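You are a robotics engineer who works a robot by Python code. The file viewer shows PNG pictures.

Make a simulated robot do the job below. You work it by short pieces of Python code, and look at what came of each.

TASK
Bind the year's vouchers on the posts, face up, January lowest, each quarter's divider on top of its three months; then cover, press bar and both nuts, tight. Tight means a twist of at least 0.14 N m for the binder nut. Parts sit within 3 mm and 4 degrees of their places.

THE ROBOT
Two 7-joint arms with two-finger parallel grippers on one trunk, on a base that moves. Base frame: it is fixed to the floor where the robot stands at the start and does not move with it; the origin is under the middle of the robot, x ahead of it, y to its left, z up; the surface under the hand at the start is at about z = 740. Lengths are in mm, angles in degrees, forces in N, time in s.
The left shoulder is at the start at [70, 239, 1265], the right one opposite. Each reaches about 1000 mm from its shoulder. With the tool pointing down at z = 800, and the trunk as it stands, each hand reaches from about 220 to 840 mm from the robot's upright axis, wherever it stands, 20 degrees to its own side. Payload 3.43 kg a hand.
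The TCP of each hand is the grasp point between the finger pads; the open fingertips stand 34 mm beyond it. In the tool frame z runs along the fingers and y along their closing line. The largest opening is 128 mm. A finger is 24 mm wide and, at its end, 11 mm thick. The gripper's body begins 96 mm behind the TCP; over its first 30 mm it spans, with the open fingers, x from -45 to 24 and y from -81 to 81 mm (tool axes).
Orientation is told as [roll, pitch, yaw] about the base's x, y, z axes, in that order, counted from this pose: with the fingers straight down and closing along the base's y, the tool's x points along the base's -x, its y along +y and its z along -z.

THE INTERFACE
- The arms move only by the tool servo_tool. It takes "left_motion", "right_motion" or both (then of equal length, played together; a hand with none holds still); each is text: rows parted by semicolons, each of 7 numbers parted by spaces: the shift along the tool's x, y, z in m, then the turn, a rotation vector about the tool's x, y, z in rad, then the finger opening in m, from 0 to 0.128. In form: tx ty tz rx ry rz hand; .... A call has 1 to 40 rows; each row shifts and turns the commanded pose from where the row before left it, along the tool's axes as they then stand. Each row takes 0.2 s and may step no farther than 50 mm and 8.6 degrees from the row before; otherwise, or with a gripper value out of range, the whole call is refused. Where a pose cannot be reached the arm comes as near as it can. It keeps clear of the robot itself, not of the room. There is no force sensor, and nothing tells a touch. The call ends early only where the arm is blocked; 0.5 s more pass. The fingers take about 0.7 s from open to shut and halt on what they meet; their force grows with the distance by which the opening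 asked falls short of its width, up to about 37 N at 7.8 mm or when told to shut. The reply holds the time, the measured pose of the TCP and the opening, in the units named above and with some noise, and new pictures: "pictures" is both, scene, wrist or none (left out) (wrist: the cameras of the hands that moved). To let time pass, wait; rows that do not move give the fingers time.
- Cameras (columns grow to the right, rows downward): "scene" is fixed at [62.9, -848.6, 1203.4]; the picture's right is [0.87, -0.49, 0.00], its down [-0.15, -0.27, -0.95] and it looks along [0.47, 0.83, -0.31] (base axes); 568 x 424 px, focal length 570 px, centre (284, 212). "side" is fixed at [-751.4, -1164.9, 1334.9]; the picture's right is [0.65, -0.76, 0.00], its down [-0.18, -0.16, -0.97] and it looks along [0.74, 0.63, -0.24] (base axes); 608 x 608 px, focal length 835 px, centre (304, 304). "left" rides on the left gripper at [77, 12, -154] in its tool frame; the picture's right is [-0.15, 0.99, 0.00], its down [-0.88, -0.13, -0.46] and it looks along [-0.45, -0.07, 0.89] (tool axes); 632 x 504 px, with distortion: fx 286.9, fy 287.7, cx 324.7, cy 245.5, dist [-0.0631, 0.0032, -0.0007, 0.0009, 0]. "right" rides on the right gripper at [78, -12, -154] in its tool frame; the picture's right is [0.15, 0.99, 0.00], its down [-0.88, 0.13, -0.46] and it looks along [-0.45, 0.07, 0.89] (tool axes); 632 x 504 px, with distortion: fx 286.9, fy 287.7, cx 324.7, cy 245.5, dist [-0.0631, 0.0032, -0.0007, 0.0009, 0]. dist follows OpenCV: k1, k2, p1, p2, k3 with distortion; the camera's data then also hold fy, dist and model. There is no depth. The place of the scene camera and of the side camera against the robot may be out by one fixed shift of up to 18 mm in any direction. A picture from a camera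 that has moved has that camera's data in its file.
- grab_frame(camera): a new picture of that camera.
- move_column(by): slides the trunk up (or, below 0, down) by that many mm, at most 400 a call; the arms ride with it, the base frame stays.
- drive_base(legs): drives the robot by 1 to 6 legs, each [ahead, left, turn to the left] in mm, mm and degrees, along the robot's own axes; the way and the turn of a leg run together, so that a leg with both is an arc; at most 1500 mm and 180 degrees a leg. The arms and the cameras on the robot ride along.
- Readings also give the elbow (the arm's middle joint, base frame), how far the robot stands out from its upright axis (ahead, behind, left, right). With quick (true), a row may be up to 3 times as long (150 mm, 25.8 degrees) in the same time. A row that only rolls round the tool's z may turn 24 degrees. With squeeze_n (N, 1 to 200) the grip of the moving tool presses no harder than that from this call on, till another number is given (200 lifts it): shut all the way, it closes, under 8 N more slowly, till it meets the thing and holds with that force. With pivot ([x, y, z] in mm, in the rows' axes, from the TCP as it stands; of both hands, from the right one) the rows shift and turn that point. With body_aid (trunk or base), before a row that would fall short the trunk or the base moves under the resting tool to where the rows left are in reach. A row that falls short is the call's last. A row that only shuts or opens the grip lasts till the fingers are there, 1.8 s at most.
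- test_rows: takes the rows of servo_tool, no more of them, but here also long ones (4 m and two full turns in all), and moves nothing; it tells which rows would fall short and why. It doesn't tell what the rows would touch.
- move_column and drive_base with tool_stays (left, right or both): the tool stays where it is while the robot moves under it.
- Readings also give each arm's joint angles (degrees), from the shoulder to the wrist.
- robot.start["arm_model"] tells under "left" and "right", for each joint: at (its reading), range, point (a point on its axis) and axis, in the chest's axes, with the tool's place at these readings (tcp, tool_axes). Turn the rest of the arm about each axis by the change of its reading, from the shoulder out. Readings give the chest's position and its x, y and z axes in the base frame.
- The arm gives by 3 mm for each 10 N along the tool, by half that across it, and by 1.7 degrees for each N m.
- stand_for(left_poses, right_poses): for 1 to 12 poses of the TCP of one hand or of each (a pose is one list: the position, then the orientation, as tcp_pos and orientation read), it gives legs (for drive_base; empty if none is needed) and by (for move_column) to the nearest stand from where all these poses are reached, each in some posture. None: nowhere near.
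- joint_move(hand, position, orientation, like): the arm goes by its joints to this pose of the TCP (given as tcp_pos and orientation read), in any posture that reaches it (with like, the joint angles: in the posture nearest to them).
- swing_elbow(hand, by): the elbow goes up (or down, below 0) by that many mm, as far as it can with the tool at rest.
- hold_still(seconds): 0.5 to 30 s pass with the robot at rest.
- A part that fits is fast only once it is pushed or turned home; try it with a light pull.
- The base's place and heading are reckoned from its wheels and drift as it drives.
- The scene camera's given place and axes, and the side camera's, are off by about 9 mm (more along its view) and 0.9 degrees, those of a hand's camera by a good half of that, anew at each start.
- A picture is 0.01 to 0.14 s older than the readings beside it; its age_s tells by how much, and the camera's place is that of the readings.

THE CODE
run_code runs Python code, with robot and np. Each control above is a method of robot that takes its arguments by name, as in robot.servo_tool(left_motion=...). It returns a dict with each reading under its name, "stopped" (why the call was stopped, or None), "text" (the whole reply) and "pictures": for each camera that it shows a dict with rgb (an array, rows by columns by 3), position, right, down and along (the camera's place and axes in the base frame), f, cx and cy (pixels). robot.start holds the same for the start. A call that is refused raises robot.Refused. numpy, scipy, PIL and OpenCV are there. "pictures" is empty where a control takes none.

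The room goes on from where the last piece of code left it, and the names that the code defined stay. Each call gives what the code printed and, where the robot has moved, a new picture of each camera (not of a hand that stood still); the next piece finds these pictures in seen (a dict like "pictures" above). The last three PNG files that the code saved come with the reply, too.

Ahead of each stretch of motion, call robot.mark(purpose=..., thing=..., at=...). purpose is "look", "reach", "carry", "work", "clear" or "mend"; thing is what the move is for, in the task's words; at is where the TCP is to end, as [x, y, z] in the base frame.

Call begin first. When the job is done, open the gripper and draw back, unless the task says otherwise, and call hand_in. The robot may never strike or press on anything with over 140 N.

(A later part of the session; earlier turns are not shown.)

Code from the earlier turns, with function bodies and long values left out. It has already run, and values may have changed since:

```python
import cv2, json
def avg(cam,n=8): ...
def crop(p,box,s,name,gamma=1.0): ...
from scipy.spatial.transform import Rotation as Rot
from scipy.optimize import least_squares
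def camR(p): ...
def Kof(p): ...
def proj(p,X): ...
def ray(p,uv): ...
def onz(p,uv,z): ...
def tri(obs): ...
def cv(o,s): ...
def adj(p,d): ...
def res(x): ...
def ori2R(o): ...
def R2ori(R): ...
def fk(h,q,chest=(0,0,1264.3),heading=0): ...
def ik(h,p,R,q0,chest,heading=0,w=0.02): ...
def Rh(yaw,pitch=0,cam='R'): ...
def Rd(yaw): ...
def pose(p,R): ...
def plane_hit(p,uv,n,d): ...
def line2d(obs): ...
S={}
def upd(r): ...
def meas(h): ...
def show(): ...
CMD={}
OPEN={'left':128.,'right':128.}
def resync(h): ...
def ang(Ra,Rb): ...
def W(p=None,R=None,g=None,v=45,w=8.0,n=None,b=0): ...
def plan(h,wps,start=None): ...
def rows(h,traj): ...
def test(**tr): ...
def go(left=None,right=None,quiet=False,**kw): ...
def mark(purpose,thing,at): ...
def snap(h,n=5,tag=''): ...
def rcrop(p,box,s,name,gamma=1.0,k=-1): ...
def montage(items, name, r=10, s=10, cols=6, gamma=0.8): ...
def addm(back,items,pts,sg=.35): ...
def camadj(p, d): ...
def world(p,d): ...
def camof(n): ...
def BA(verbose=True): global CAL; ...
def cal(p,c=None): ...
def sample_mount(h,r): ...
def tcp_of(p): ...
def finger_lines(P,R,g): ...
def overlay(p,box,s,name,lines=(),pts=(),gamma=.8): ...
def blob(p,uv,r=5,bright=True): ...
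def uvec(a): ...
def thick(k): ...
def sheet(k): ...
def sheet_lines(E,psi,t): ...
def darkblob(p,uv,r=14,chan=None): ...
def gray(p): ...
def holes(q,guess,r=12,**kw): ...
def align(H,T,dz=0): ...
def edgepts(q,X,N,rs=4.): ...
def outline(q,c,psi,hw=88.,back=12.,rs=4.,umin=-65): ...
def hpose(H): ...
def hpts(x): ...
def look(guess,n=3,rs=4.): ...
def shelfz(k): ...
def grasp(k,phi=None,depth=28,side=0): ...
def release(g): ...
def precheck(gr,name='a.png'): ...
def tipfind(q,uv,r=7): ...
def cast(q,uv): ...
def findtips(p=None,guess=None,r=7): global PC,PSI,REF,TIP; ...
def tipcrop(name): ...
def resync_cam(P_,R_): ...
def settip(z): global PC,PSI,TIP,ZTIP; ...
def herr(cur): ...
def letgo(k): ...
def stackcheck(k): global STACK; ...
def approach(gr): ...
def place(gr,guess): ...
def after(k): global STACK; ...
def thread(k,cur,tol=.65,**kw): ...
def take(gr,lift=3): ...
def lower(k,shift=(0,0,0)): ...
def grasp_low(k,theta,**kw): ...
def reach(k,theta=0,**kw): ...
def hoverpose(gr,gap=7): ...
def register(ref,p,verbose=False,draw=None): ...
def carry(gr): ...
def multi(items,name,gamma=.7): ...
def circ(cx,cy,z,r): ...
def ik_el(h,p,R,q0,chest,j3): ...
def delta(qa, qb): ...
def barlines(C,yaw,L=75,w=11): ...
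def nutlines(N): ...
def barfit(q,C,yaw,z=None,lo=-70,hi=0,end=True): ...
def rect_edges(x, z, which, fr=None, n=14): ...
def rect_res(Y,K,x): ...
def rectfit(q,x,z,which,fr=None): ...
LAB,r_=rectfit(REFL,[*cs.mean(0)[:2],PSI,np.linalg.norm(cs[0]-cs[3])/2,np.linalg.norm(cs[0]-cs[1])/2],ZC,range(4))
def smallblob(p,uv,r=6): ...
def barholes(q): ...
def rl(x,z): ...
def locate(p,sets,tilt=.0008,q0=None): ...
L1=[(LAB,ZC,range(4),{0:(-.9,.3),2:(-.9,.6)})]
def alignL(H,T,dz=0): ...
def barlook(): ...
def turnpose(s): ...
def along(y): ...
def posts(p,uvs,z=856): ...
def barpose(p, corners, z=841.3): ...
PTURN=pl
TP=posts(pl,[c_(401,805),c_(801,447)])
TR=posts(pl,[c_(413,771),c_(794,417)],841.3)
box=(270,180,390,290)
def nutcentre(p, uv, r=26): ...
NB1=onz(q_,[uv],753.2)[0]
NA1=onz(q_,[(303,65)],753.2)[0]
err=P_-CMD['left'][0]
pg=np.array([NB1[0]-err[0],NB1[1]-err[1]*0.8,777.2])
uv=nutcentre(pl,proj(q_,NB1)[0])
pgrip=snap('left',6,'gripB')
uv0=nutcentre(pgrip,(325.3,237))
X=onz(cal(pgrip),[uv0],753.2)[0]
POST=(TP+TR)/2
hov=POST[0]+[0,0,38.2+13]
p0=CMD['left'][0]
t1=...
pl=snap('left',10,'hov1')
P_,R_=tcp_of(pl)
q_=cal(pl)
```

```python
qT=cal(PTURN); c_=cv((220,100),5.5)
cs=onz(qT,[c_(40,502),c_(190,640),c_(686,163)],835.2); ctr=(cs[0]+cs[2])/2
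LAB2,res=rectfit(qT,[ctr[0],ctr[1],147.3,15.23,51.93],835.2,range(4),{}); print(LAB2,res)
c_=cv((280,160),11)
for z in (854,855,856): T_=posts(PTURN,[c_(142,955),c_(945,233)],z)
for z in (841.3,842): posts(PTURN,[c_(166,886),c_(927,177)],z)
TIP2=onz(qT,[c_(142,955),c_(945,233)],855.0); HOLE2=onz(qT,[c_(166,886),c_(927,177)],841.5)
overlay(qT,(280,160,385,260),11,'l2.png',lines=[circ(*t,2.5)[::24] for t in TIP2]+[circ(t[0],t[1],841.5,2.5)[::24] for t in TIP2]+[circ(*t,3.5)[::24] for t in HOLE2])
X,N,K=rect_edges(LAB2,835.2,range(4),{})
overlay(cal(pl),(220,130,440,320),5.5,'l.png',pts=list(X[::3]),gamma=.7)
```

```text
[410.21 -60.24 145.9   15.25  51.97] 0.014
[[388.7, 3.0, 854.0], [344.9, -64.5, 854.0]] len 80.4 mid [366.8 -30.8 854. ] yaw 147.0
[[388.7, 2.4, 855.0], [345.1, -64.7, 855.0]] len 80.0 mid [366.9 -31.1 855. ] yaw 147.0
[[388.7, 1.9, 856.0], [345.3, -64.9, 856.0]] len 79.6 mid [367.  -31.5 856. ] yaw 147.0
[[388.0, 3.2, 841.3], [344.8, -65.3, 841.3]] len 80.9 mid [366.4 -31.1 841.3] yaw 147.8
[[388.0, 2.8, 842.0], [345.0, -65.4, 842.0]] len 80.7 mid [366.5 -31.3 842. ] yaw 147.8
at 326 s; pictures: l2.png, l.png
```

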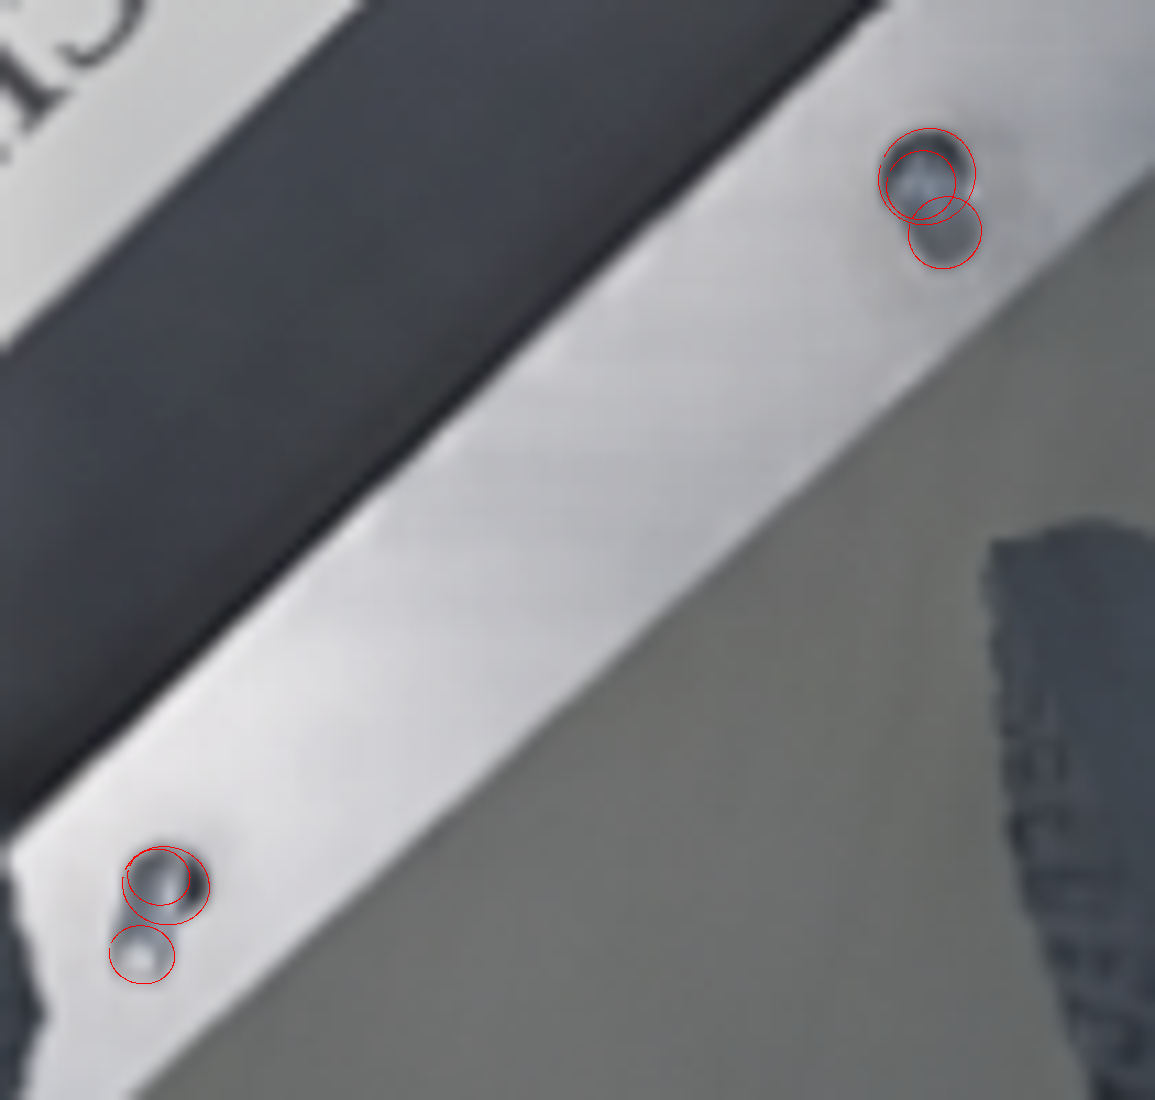

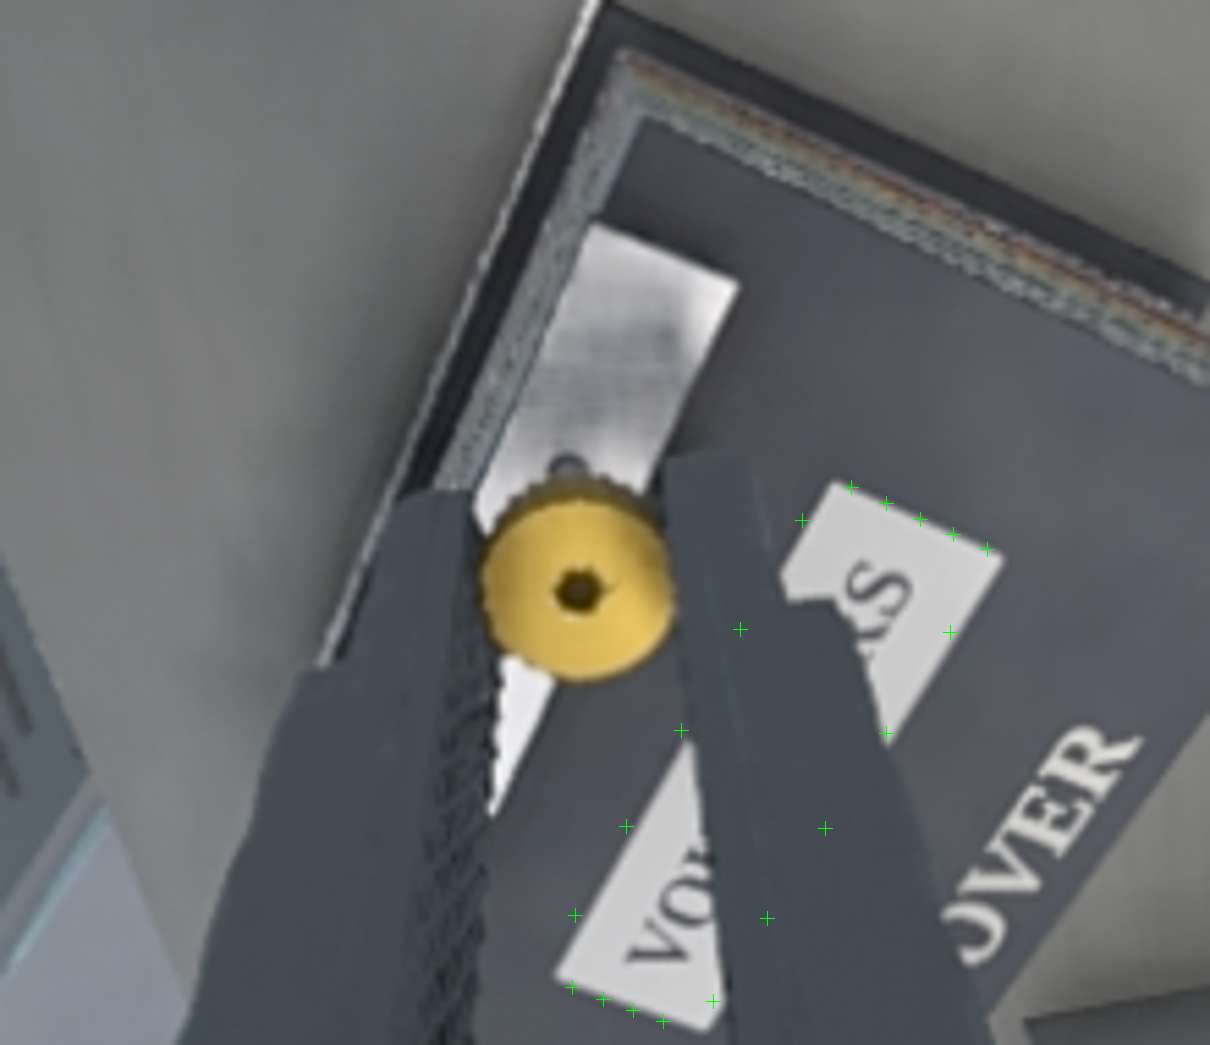

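```python
L2=[(LAB2,835.2,[0,1,2,3],{0:(.15,.92),1:(-.93,-.3),2:(-.85,.85),3:(-.85,.85)}),(LAB2,835.2,[0],{0:(-.95,-.68)})]
def loc_tool(p,sets,tilt=.002):
    q,info=locate(p,sets,tilt); q0=cal(p); P,R=tcp_of(p)
    Rc=camR(q)@camR(q0).T
    return q,np.array(q['position'])+Rc@(P-np.array(q0['position'])),Rc@R,info
NUTT=np.array([0.28,0.28,24.2])   # nut top centre in the tool
q_,Pv,Rv,info=loc_tool(pl,L2); print(info); print('tcp vis',Pv,R2ori(Rv))
nb=Pv+Rv@(NUTT+[0,0,13.7]); print('boss',nb,'tip',TIP2[0],'d',TIP2[0]-nb)
overlay(q_,(295,160,365,260),12,'l.png',lines=[circ(*TIP2[0],2.5)[::24],circ(TIP2[0][0],TIP2[0][1],841.5,2.5)[::24],circ(*HOLE2[0],3.5)[::24],circ(*(Pv+Rv@NUTT),12.3)[::24],circ(*(Pv+Rv@NUTT),3)[::24],circ(*(Pv+Rv@(NUTT+[0,0,8.5])),12.3)[::24]],gamma=.8)
print(CMD['left'][0])
```

```text
(70, 0.03, array([-0. ,  2. ,  1.9]), array([-0.02,  0.04, -0.55]))
tcp vis [389.27   2.79 909.85] [  0.08   0.19 -90.81]
boss [389.62   3.19 871.95] tip [388.68   2.42 855.  ] d [ -0.93  -0.77 -16.95]
[388.4    2.13 907.2 ]
at 326 s; pictures: l.png
```

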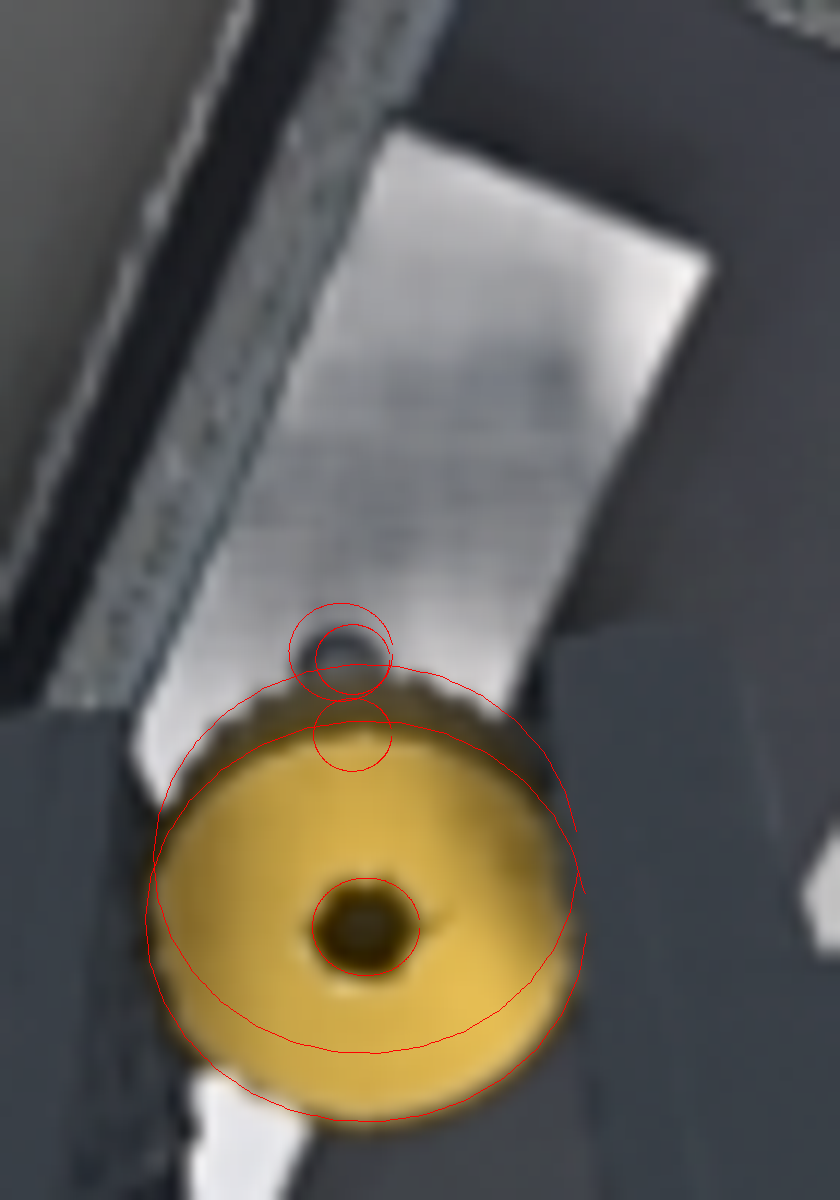

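```python
cA=cv((280,160),11); cB=cv((295,160),12)
X,r_=tri([(qT,cA(166,886)),(q_,cB(342,666))]); print('hole',X,r_)
# bar edges: height from both views
def edge_line(q,uvs,z):
    Y=onz(q,uvs,z); u=uvec(147.8); return (Y-np.array([366.5,-31.2,z]))@u
for z in (841,842,843,844,845):
    print(z,'T inner',edge_line(qT,[cA(12,850),cA(860,0)],z).round(2),'outer',edge_line(qT,[cA(135,1095),cA(1150,172)],z).round(2),'| now inner',edge_line(q_,[cB(714,262),cB(505,712)],z).round(2),'outer',edge_line(q_,[cB(392,122),cB(135,735)],z).round(2))
print(np.array(q_['position']),np.array(qT['position']))
```

```text
hole [387.97   2.5  842.59] [[0.0, 0.0], [0.0, -0.0]]
841 T inner [-10.63 -12.53] outer [11.47 11.28] | now inner [-11.9  -11.92] outer [10.6  10.69]
842 T inner [-10.85 -12.74] outer [11.15 10.96] | now inner [-11.71 -11.73] outer [10.69 10.78]
843 T inner [-11.07 -12.95] outer [10.83 10.64] | now inner [-11.51 -11.53] outer [10.78 10.87]
844 T inner [-11.29 -13.16] outer [10.52 10.33] | now inner [-11.32 -11.34] outer [10.87 10.97]
845 T inner [-11.51 -13.37] outer [10.2  10.01] | now inner [-11.12 -11.14] outer [10.97 11.06]
[ 402.6    83.45 1059.34] [ 387.55 -111.27 1068.39]
at 326 s; pictures: none, as the robot has not moved
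```

```python
TIP2=np.array([[388.7,2.1,855.5],[345.2,-64.8,855.5]])
def nutoff(k,sets,n=6,tag=''):
    global pl,q_,Pv,Rv
    pl=snap('left',n,tag); q_,Pv,Rv,info=loc_tool(pl,sets)
    nb=Pv+Rv@(NUTT+[0,0,13.7]); d=TIP2[k]-nb
    print(info,'tcp vis',Pv,R2ori(Rv),'| tip-boss',d,'| hole px',nutcentre(pl,uv0),'| cmd',CMD['left'][0]); return d
go(left=plan('left',[W(CMD['left'][0]+[-0.9,-1.1,-14],n=3)]))
d=nutoff(0,L2,tag='low1')
crop(pl,(220,130,440,320),5.5,'l.png',gamma=.7)
```

```text
left [387.6  -1.  892.5] err [ 0.1 -2.  -0.7] rot [ 0.2  0.2 -0.7] open 22.3 q [87.6, 42.0, -108.3, 102.2, -96.5, 71.2, 150.6] elb [203.1, 262.0, 1245.6] t 326.8
(70, 0.022, array([-0.5,  1.3,  1.9]), array([-0.02,  0.04, -0.07])) tcp vis [387.69   1.81 896.33] [  0.02   0.3  -90.49] | tip-boss [ 0.72 -0.19 -2.93] | hole px [325.3  237.55] | cmd [387.5    1.03 893.2 ]
at 327 s; pictures: scene, left, side, l.png
```

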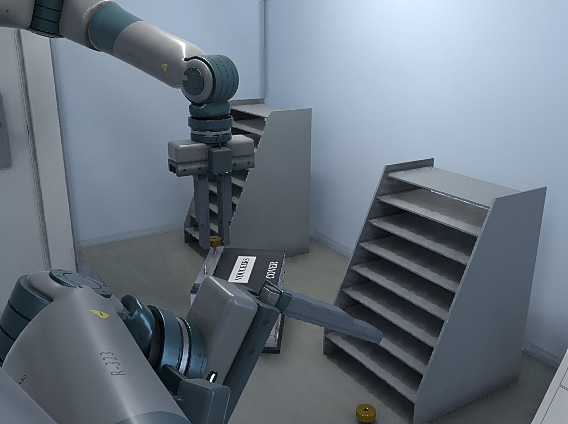

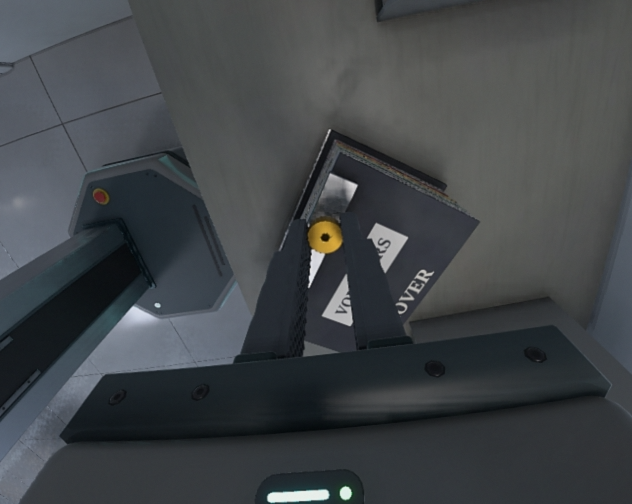

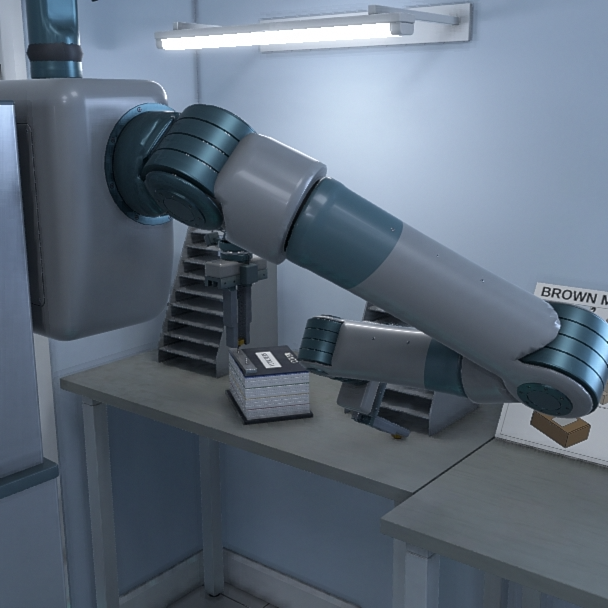

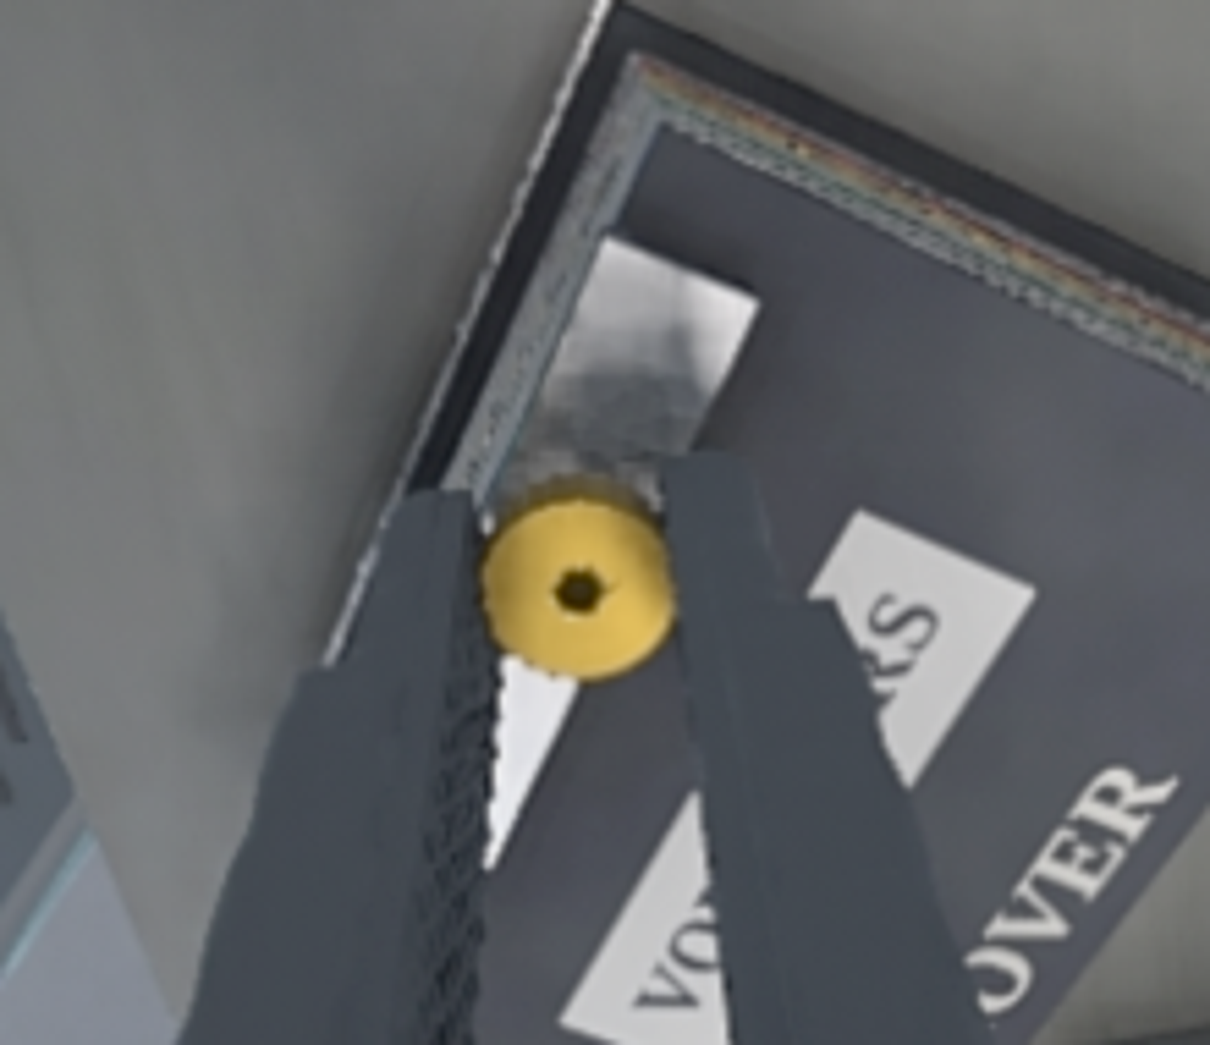

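```python
go(left=plan('left',[W(CMD['left'][0]+[0.7,-0.1,-2],n=1),W(CMD['left'][0]+[0.7,-0.1,-6.5],n=3)]))
d=nutoff(0,L2,tag='low2')
crop(pl,(270,180,390,290),9,'l.png',gamma=.7)
ps=avg('scene',8); crop(ps,(185,215,255,275),14,'s.png',gamma=.7)
```

```text
left [387.9  -0.7 888.3] err [-0.3 -1.6  1.6] rot [ 0.4  0.1 -0.6] open 22.3 q [87.0, 41.8, -108.4, 101.7, -97.0, 70.8, 150.6] elb [205.8, 258.7, 1240.2] t 328.3
(67, 0.019, array([0.8, 2.6, 1.1]), array([ 0.01, -0.  ,  0.01])) tcp vis [388.58   1.93 889.52] [  0.1    0.23 -90.51] | tip-boss [-0.23 -0.26  3.88] | hole px [325.29 237.54] | cmd [388.2    0.93 886.7 ]
at 328 s; pictures: scene, left, side, l.png, s.png
```

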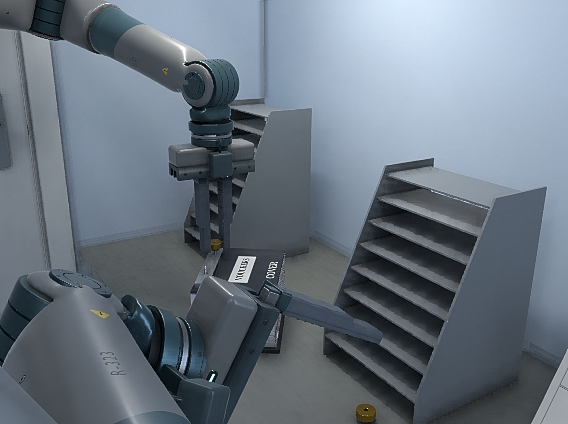

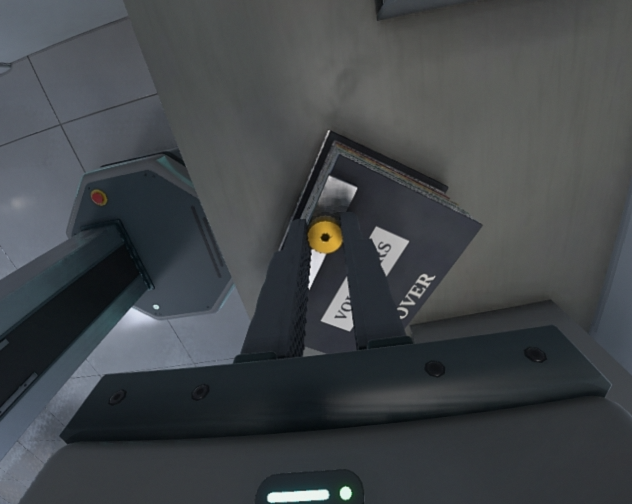

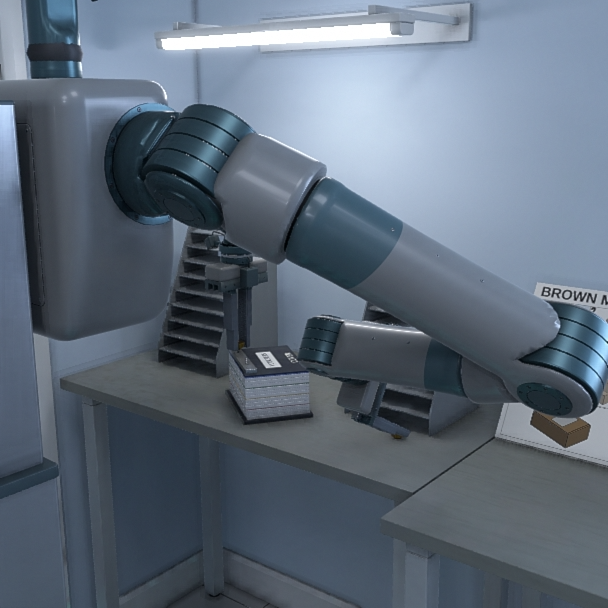

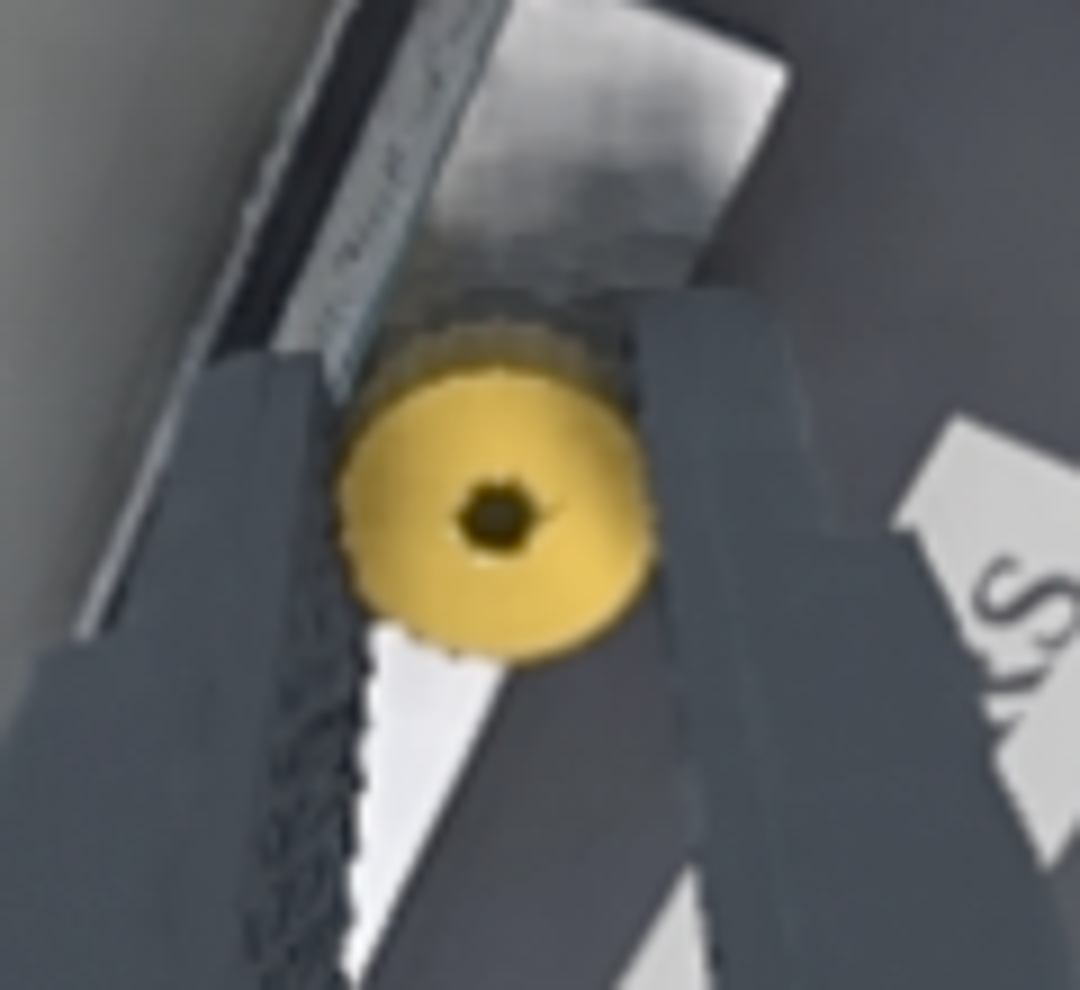

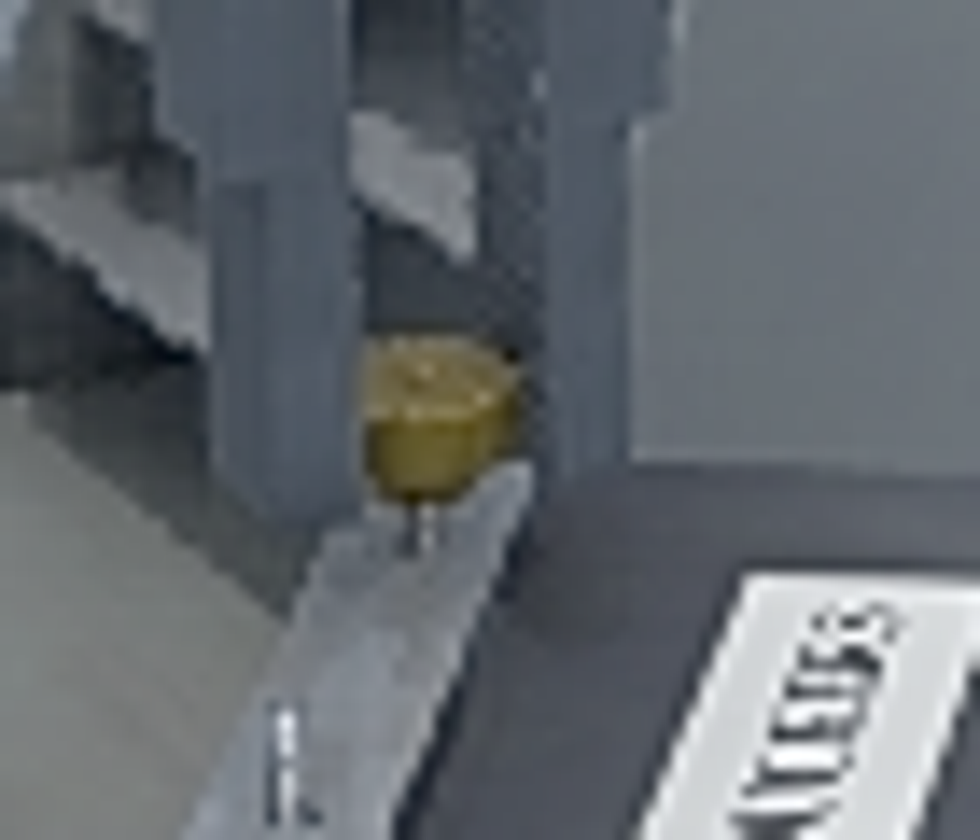

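```python
go(left=plan('left',[W(CMD['left'][0]+[-0.1,-0.1,-4],n=3)]))
d=nutoff(0,L2,tag='low3')
ps=avg('scene',8); crop(ps,(185,215,255,275),14,'s.png',gamma=.7)
```

```text
left [388.4  -0.2 884.7] err [ 0.3 -1.   2. ] rot [ 0.4  0.1 -0.5] open 22.3 q [86.8, 41.7, -108.5, 101.4, -97.1, 70.7, 150.5] elb [203.1, 258.4, 1237.9] t 329.1
(66, 0.028, array([-0.9,  2.9,  3. ]), array([ 0.02, -0.03, -0.06])) tcp vis [388.47   2.52 887.04] [  0.09   0.31 -90.48] | tip-boss [-0.12 -0.9   6.36] | hole px [325.2  237.84] | cmd [388.1    0.83 882.7 ]
at 329 s; pictures: scene, side, s.png
```

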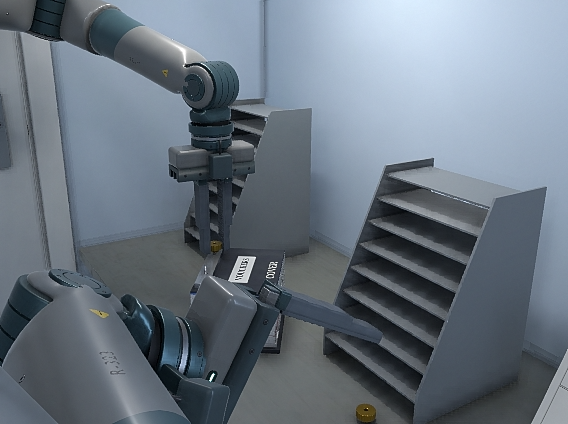

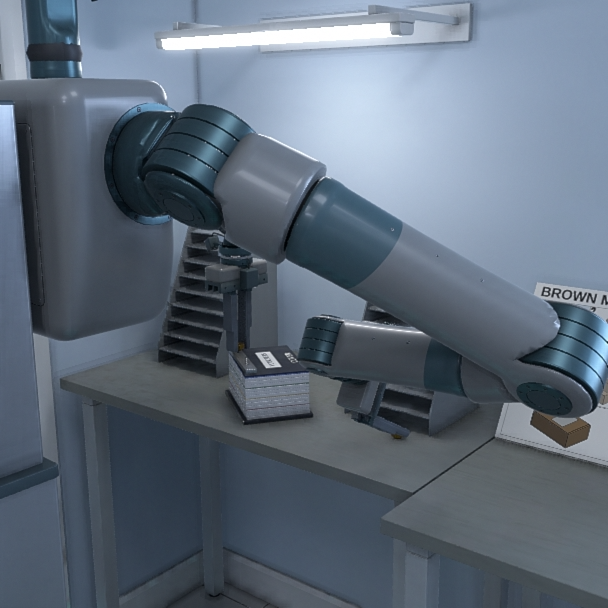

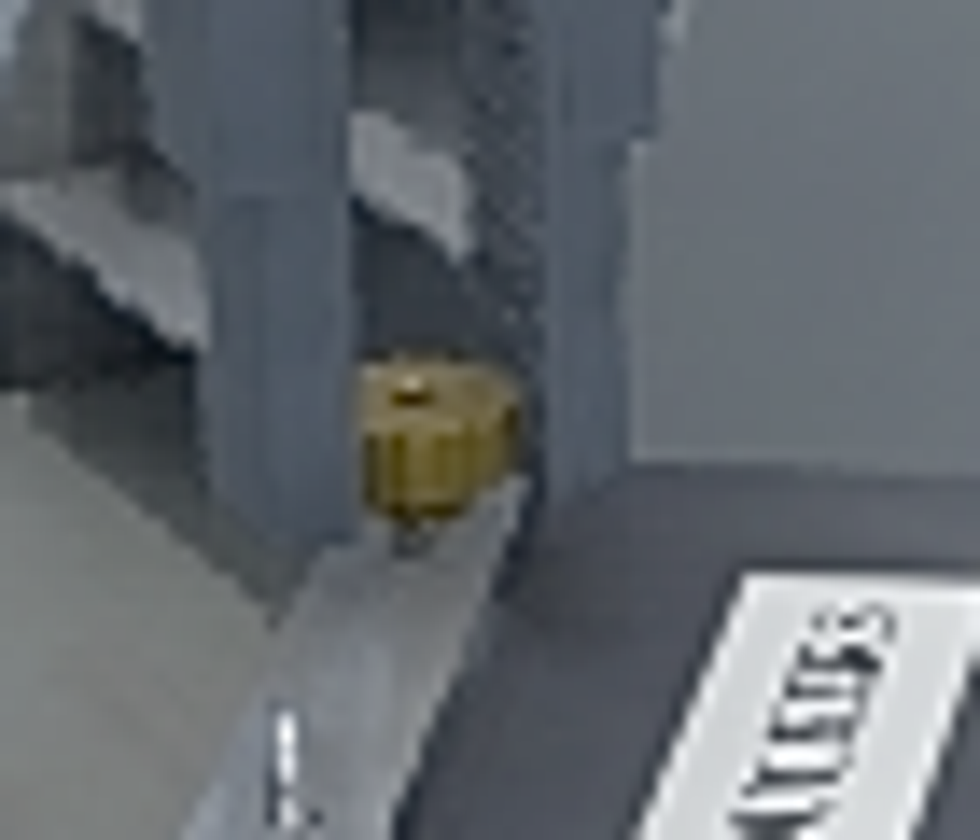

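```python
def handmask(p,g):
    q=cal(p); P,R=tcp_of(p); m=np.zeros(p['rgb'].shape[:2],np.uint8)
    def hull(pts): cv2.fillConvexPoly(m,cv2.convexHull(proj(q,P+np.array(pts,float)@R.T).round().astype(np.int32)),1)
    for s in(1,-1):
        hull([(x,s*(g/2+y),z) for x in(-12.5,12.5) for y in(0,11.5) for z in(34,-10)])
        hull([(x,s*(g/2+y),z) for x in(-12.5,12.5) for y in(0,17.5) for z in(-7,-90)])
    hull([(13*np.cos(a),13*np.sin(a),z) for a in np.linspace(0,6.28,16) for z in(22,36)])
    cv2.fillPoly(m,[np.array([(0,504),(62,432),(105,372),(555,323),(612,385),(632,400),(632,504)],np.int32)],1)
    return cv2.dilate(m,np.ones((9,9),np.uint8))
def locate2(p,g,tilt=.002,rects=None):
    base=dict(cal(p)); d=np.zeros(6); R=camR(base); m=handmask(p,g)
    rects=rects or [(LAB2,835.2)]
    for it in range(3):
        q=camadj(base,d); data=[]
        for x,z in rects:
            X,N,K=rect_edges(x,z,range(4),{k:(-.92,.92) if k<2 else (-.82,.82) for k in range(4)},n=24)
            uv=proj(q,X).round().astype(int); ok=(uv[:,0]>8)&(uv[:,0]<624)&(uv[:,1]>8)&(uv[:,1]<496); ok[ok]&=m[uv[ok,1],uv[ok,0]]==0
            X,N,K=X[ok],N[ok],K[ok]
            e,sg=edgepts(q,X,N,5 if it==0 else 2); ok=sg>.5; data.append((x,z,e[ok],K[ok]))
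        def f(d):
            qq=camadj(base,d); w=R@d[3:]
            return np.r_[np.concatenate([rect_res(onz(qq,e,z),K,x) for x,z,e,K in data])/.3,d[:3]/5,w[:2]/tilt,w[2]/.02]
        s=least_squares(f,d,loss='soft_l1',x_scale=[1,1,1,.003,.003,.003]); d=s.x
    q=camadj(base,d); P,Rt=tcp_of(p); Rc=camR(q)@camR(base).T
    return q,np.array(q['position'])+Rc@(P-np.array(base['position'])),Rc@Rt,(np.bincount(data[0][3],minlength=4).tolist(),round(float(np.median(abs(s.fun[:-6]))*.3),3),(R@d[:3]).round(1))
print(locate2(pl,22.3)[1:4:2])
YAW=270.0
def screw(deg,dz,step=20):
    global YAW
    n=int(np.ceil(abs(deg)/step)); p0=CMD['left'][0]; g=OPEN['left']
    t=[[p0+[0,0,dz*(i+1)/n],Rd(YAW+deg*(i+1)/n),g] for i in range(n)]
    r=go(left=t); YAW+=deg; return r
def state(tag,n=8):
    global pl,q_,Pv,Rv
    pl=snap('left',n,tag); P,R=tcp_of(pl)
    print('tcp read',P,'cmd',CMD['left'][0],'rot err',np.degrees(Rot.from_matrix(R@CMD['left'][1].T).as_rotvec()).round(2),'hole px',nutcentre(pl,uv0))
    try:
        q_,Pv,Rv,info=locate2(pl,S['left_opening']); print(info,'tcp vis',Pv,R2ori(Rv))
    except Exception as e: print('no fit',e)
    crop(pl,(270,180,390,290),9,'l.png',gamma=.7)
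    ps=avg('scene',8); crop(ps,(180,220,250,290),13,'s.png',gamma=.7)
mark('work','first nut (screw down)',[388.4,2,881])
try:
    screw(-180,-1.0,15)
except robot.Refused as e:
    print('refused',e)
state('scr1')
```

```text
(array([388.62,   2.48, 886.92]), ([10, 6, 23, 24], 0.015, array([-0.6,  2.9,  2.8])))
left [387.8   0.9 882.8] err [-0.3  0.1  1.1] rot [ 0.6 -0.  -0.2] open 22.2 q [91.8, 40.4, -115.4, 101.6, -94.1, 66.5, -28.6] elb [209.2, 251.9, 1264.9] t 332.1
tcp read [388.68   1.66 885.85] cmd [388.1    0.83 881.7 ] rot err [0.73 0.19 0.07] hole px [326.58 237.91]
([24, 24, 24, 24], 0.014, array([0. , 0.1, 0.3])) tcp vis [388.82   1.77 886.16] [ 0.19 -0.72 89.99]
at 332 s; pictures: scene, left, side, l.png, s.png
```

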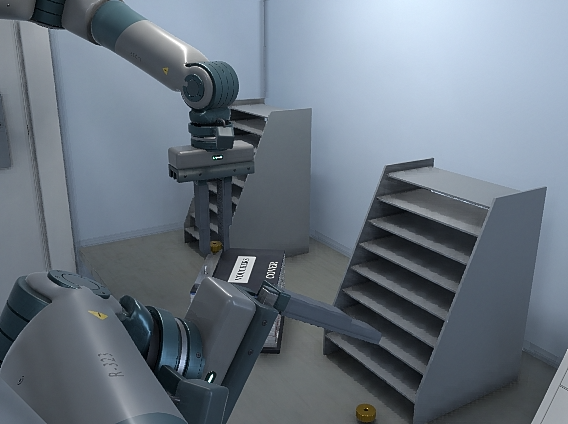

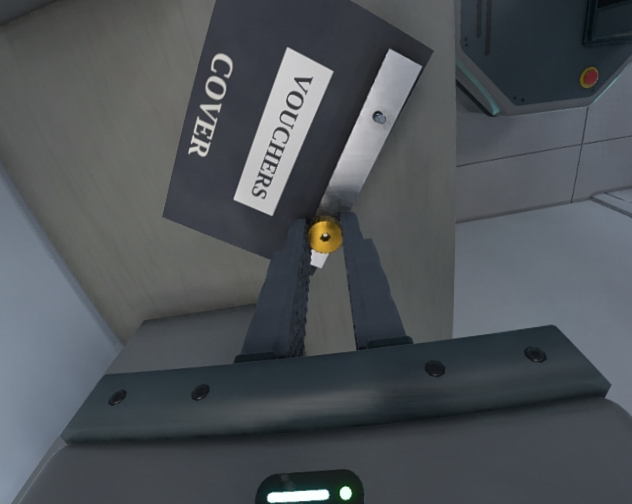

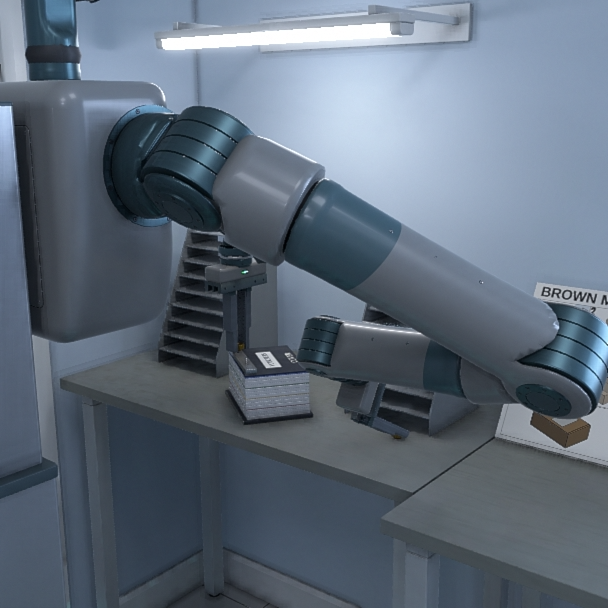

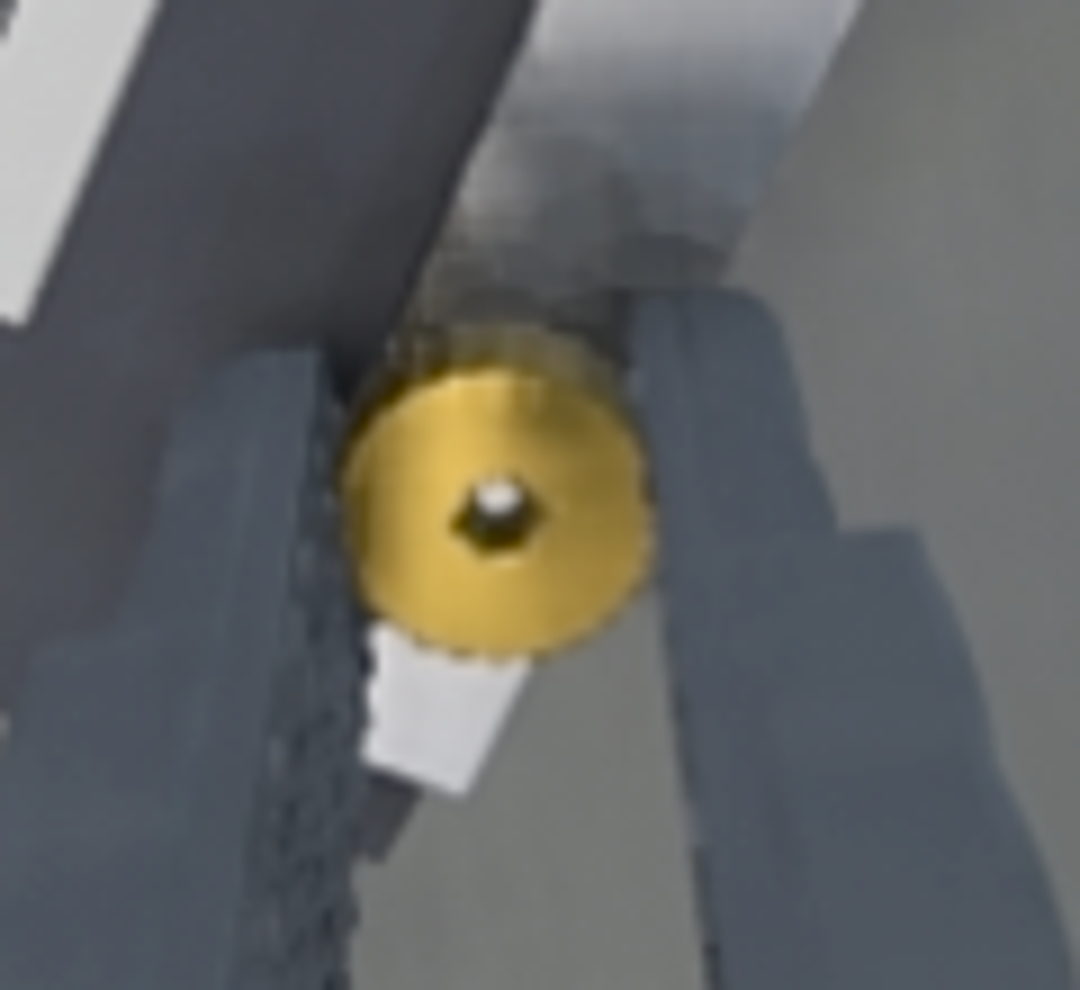

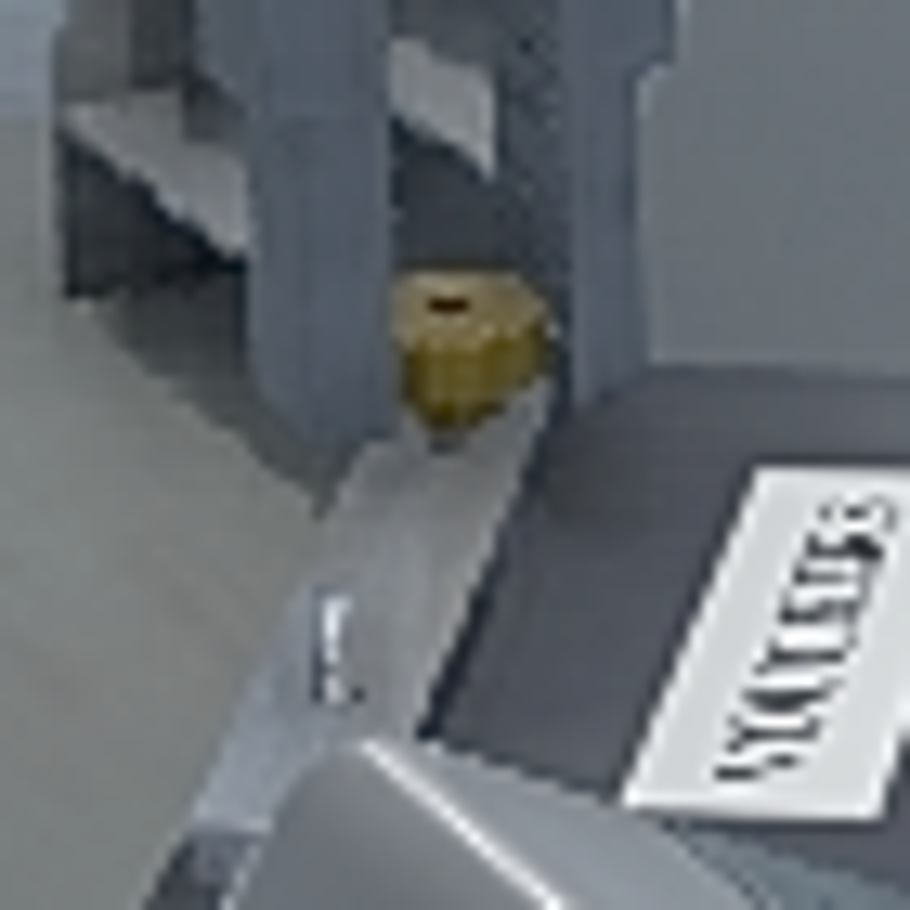

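```python
screw(-135,-1.0,17)
state('scr2')
```

```text
left [388.2  -0.6 884. ] err [ 0.1 -1.4  3.3] rot [ 0.21 -0.35 -0.2 ] open 22.2 q [92.7, 39.9, -117.8, 101.6, -94.0, 64.1, -163.2] elb [211.6, 250.2, 1271.9] t 334.2
tcp read [389.76   0.75 885.02] cmd [388.1    0.83 880.7 ] rot err [ 0.26 -0.5  -0.04] hole px [325.68 238.21]
([6, 7, 9, 0], 0.011, array([-1.5,  0.7, -0. ])) tcp vis [388.51   1.7  885.02] [  0.54  -0.16 -44.8 ]
at 334 s; pictures: scene, left, side, l.png, s.png
```

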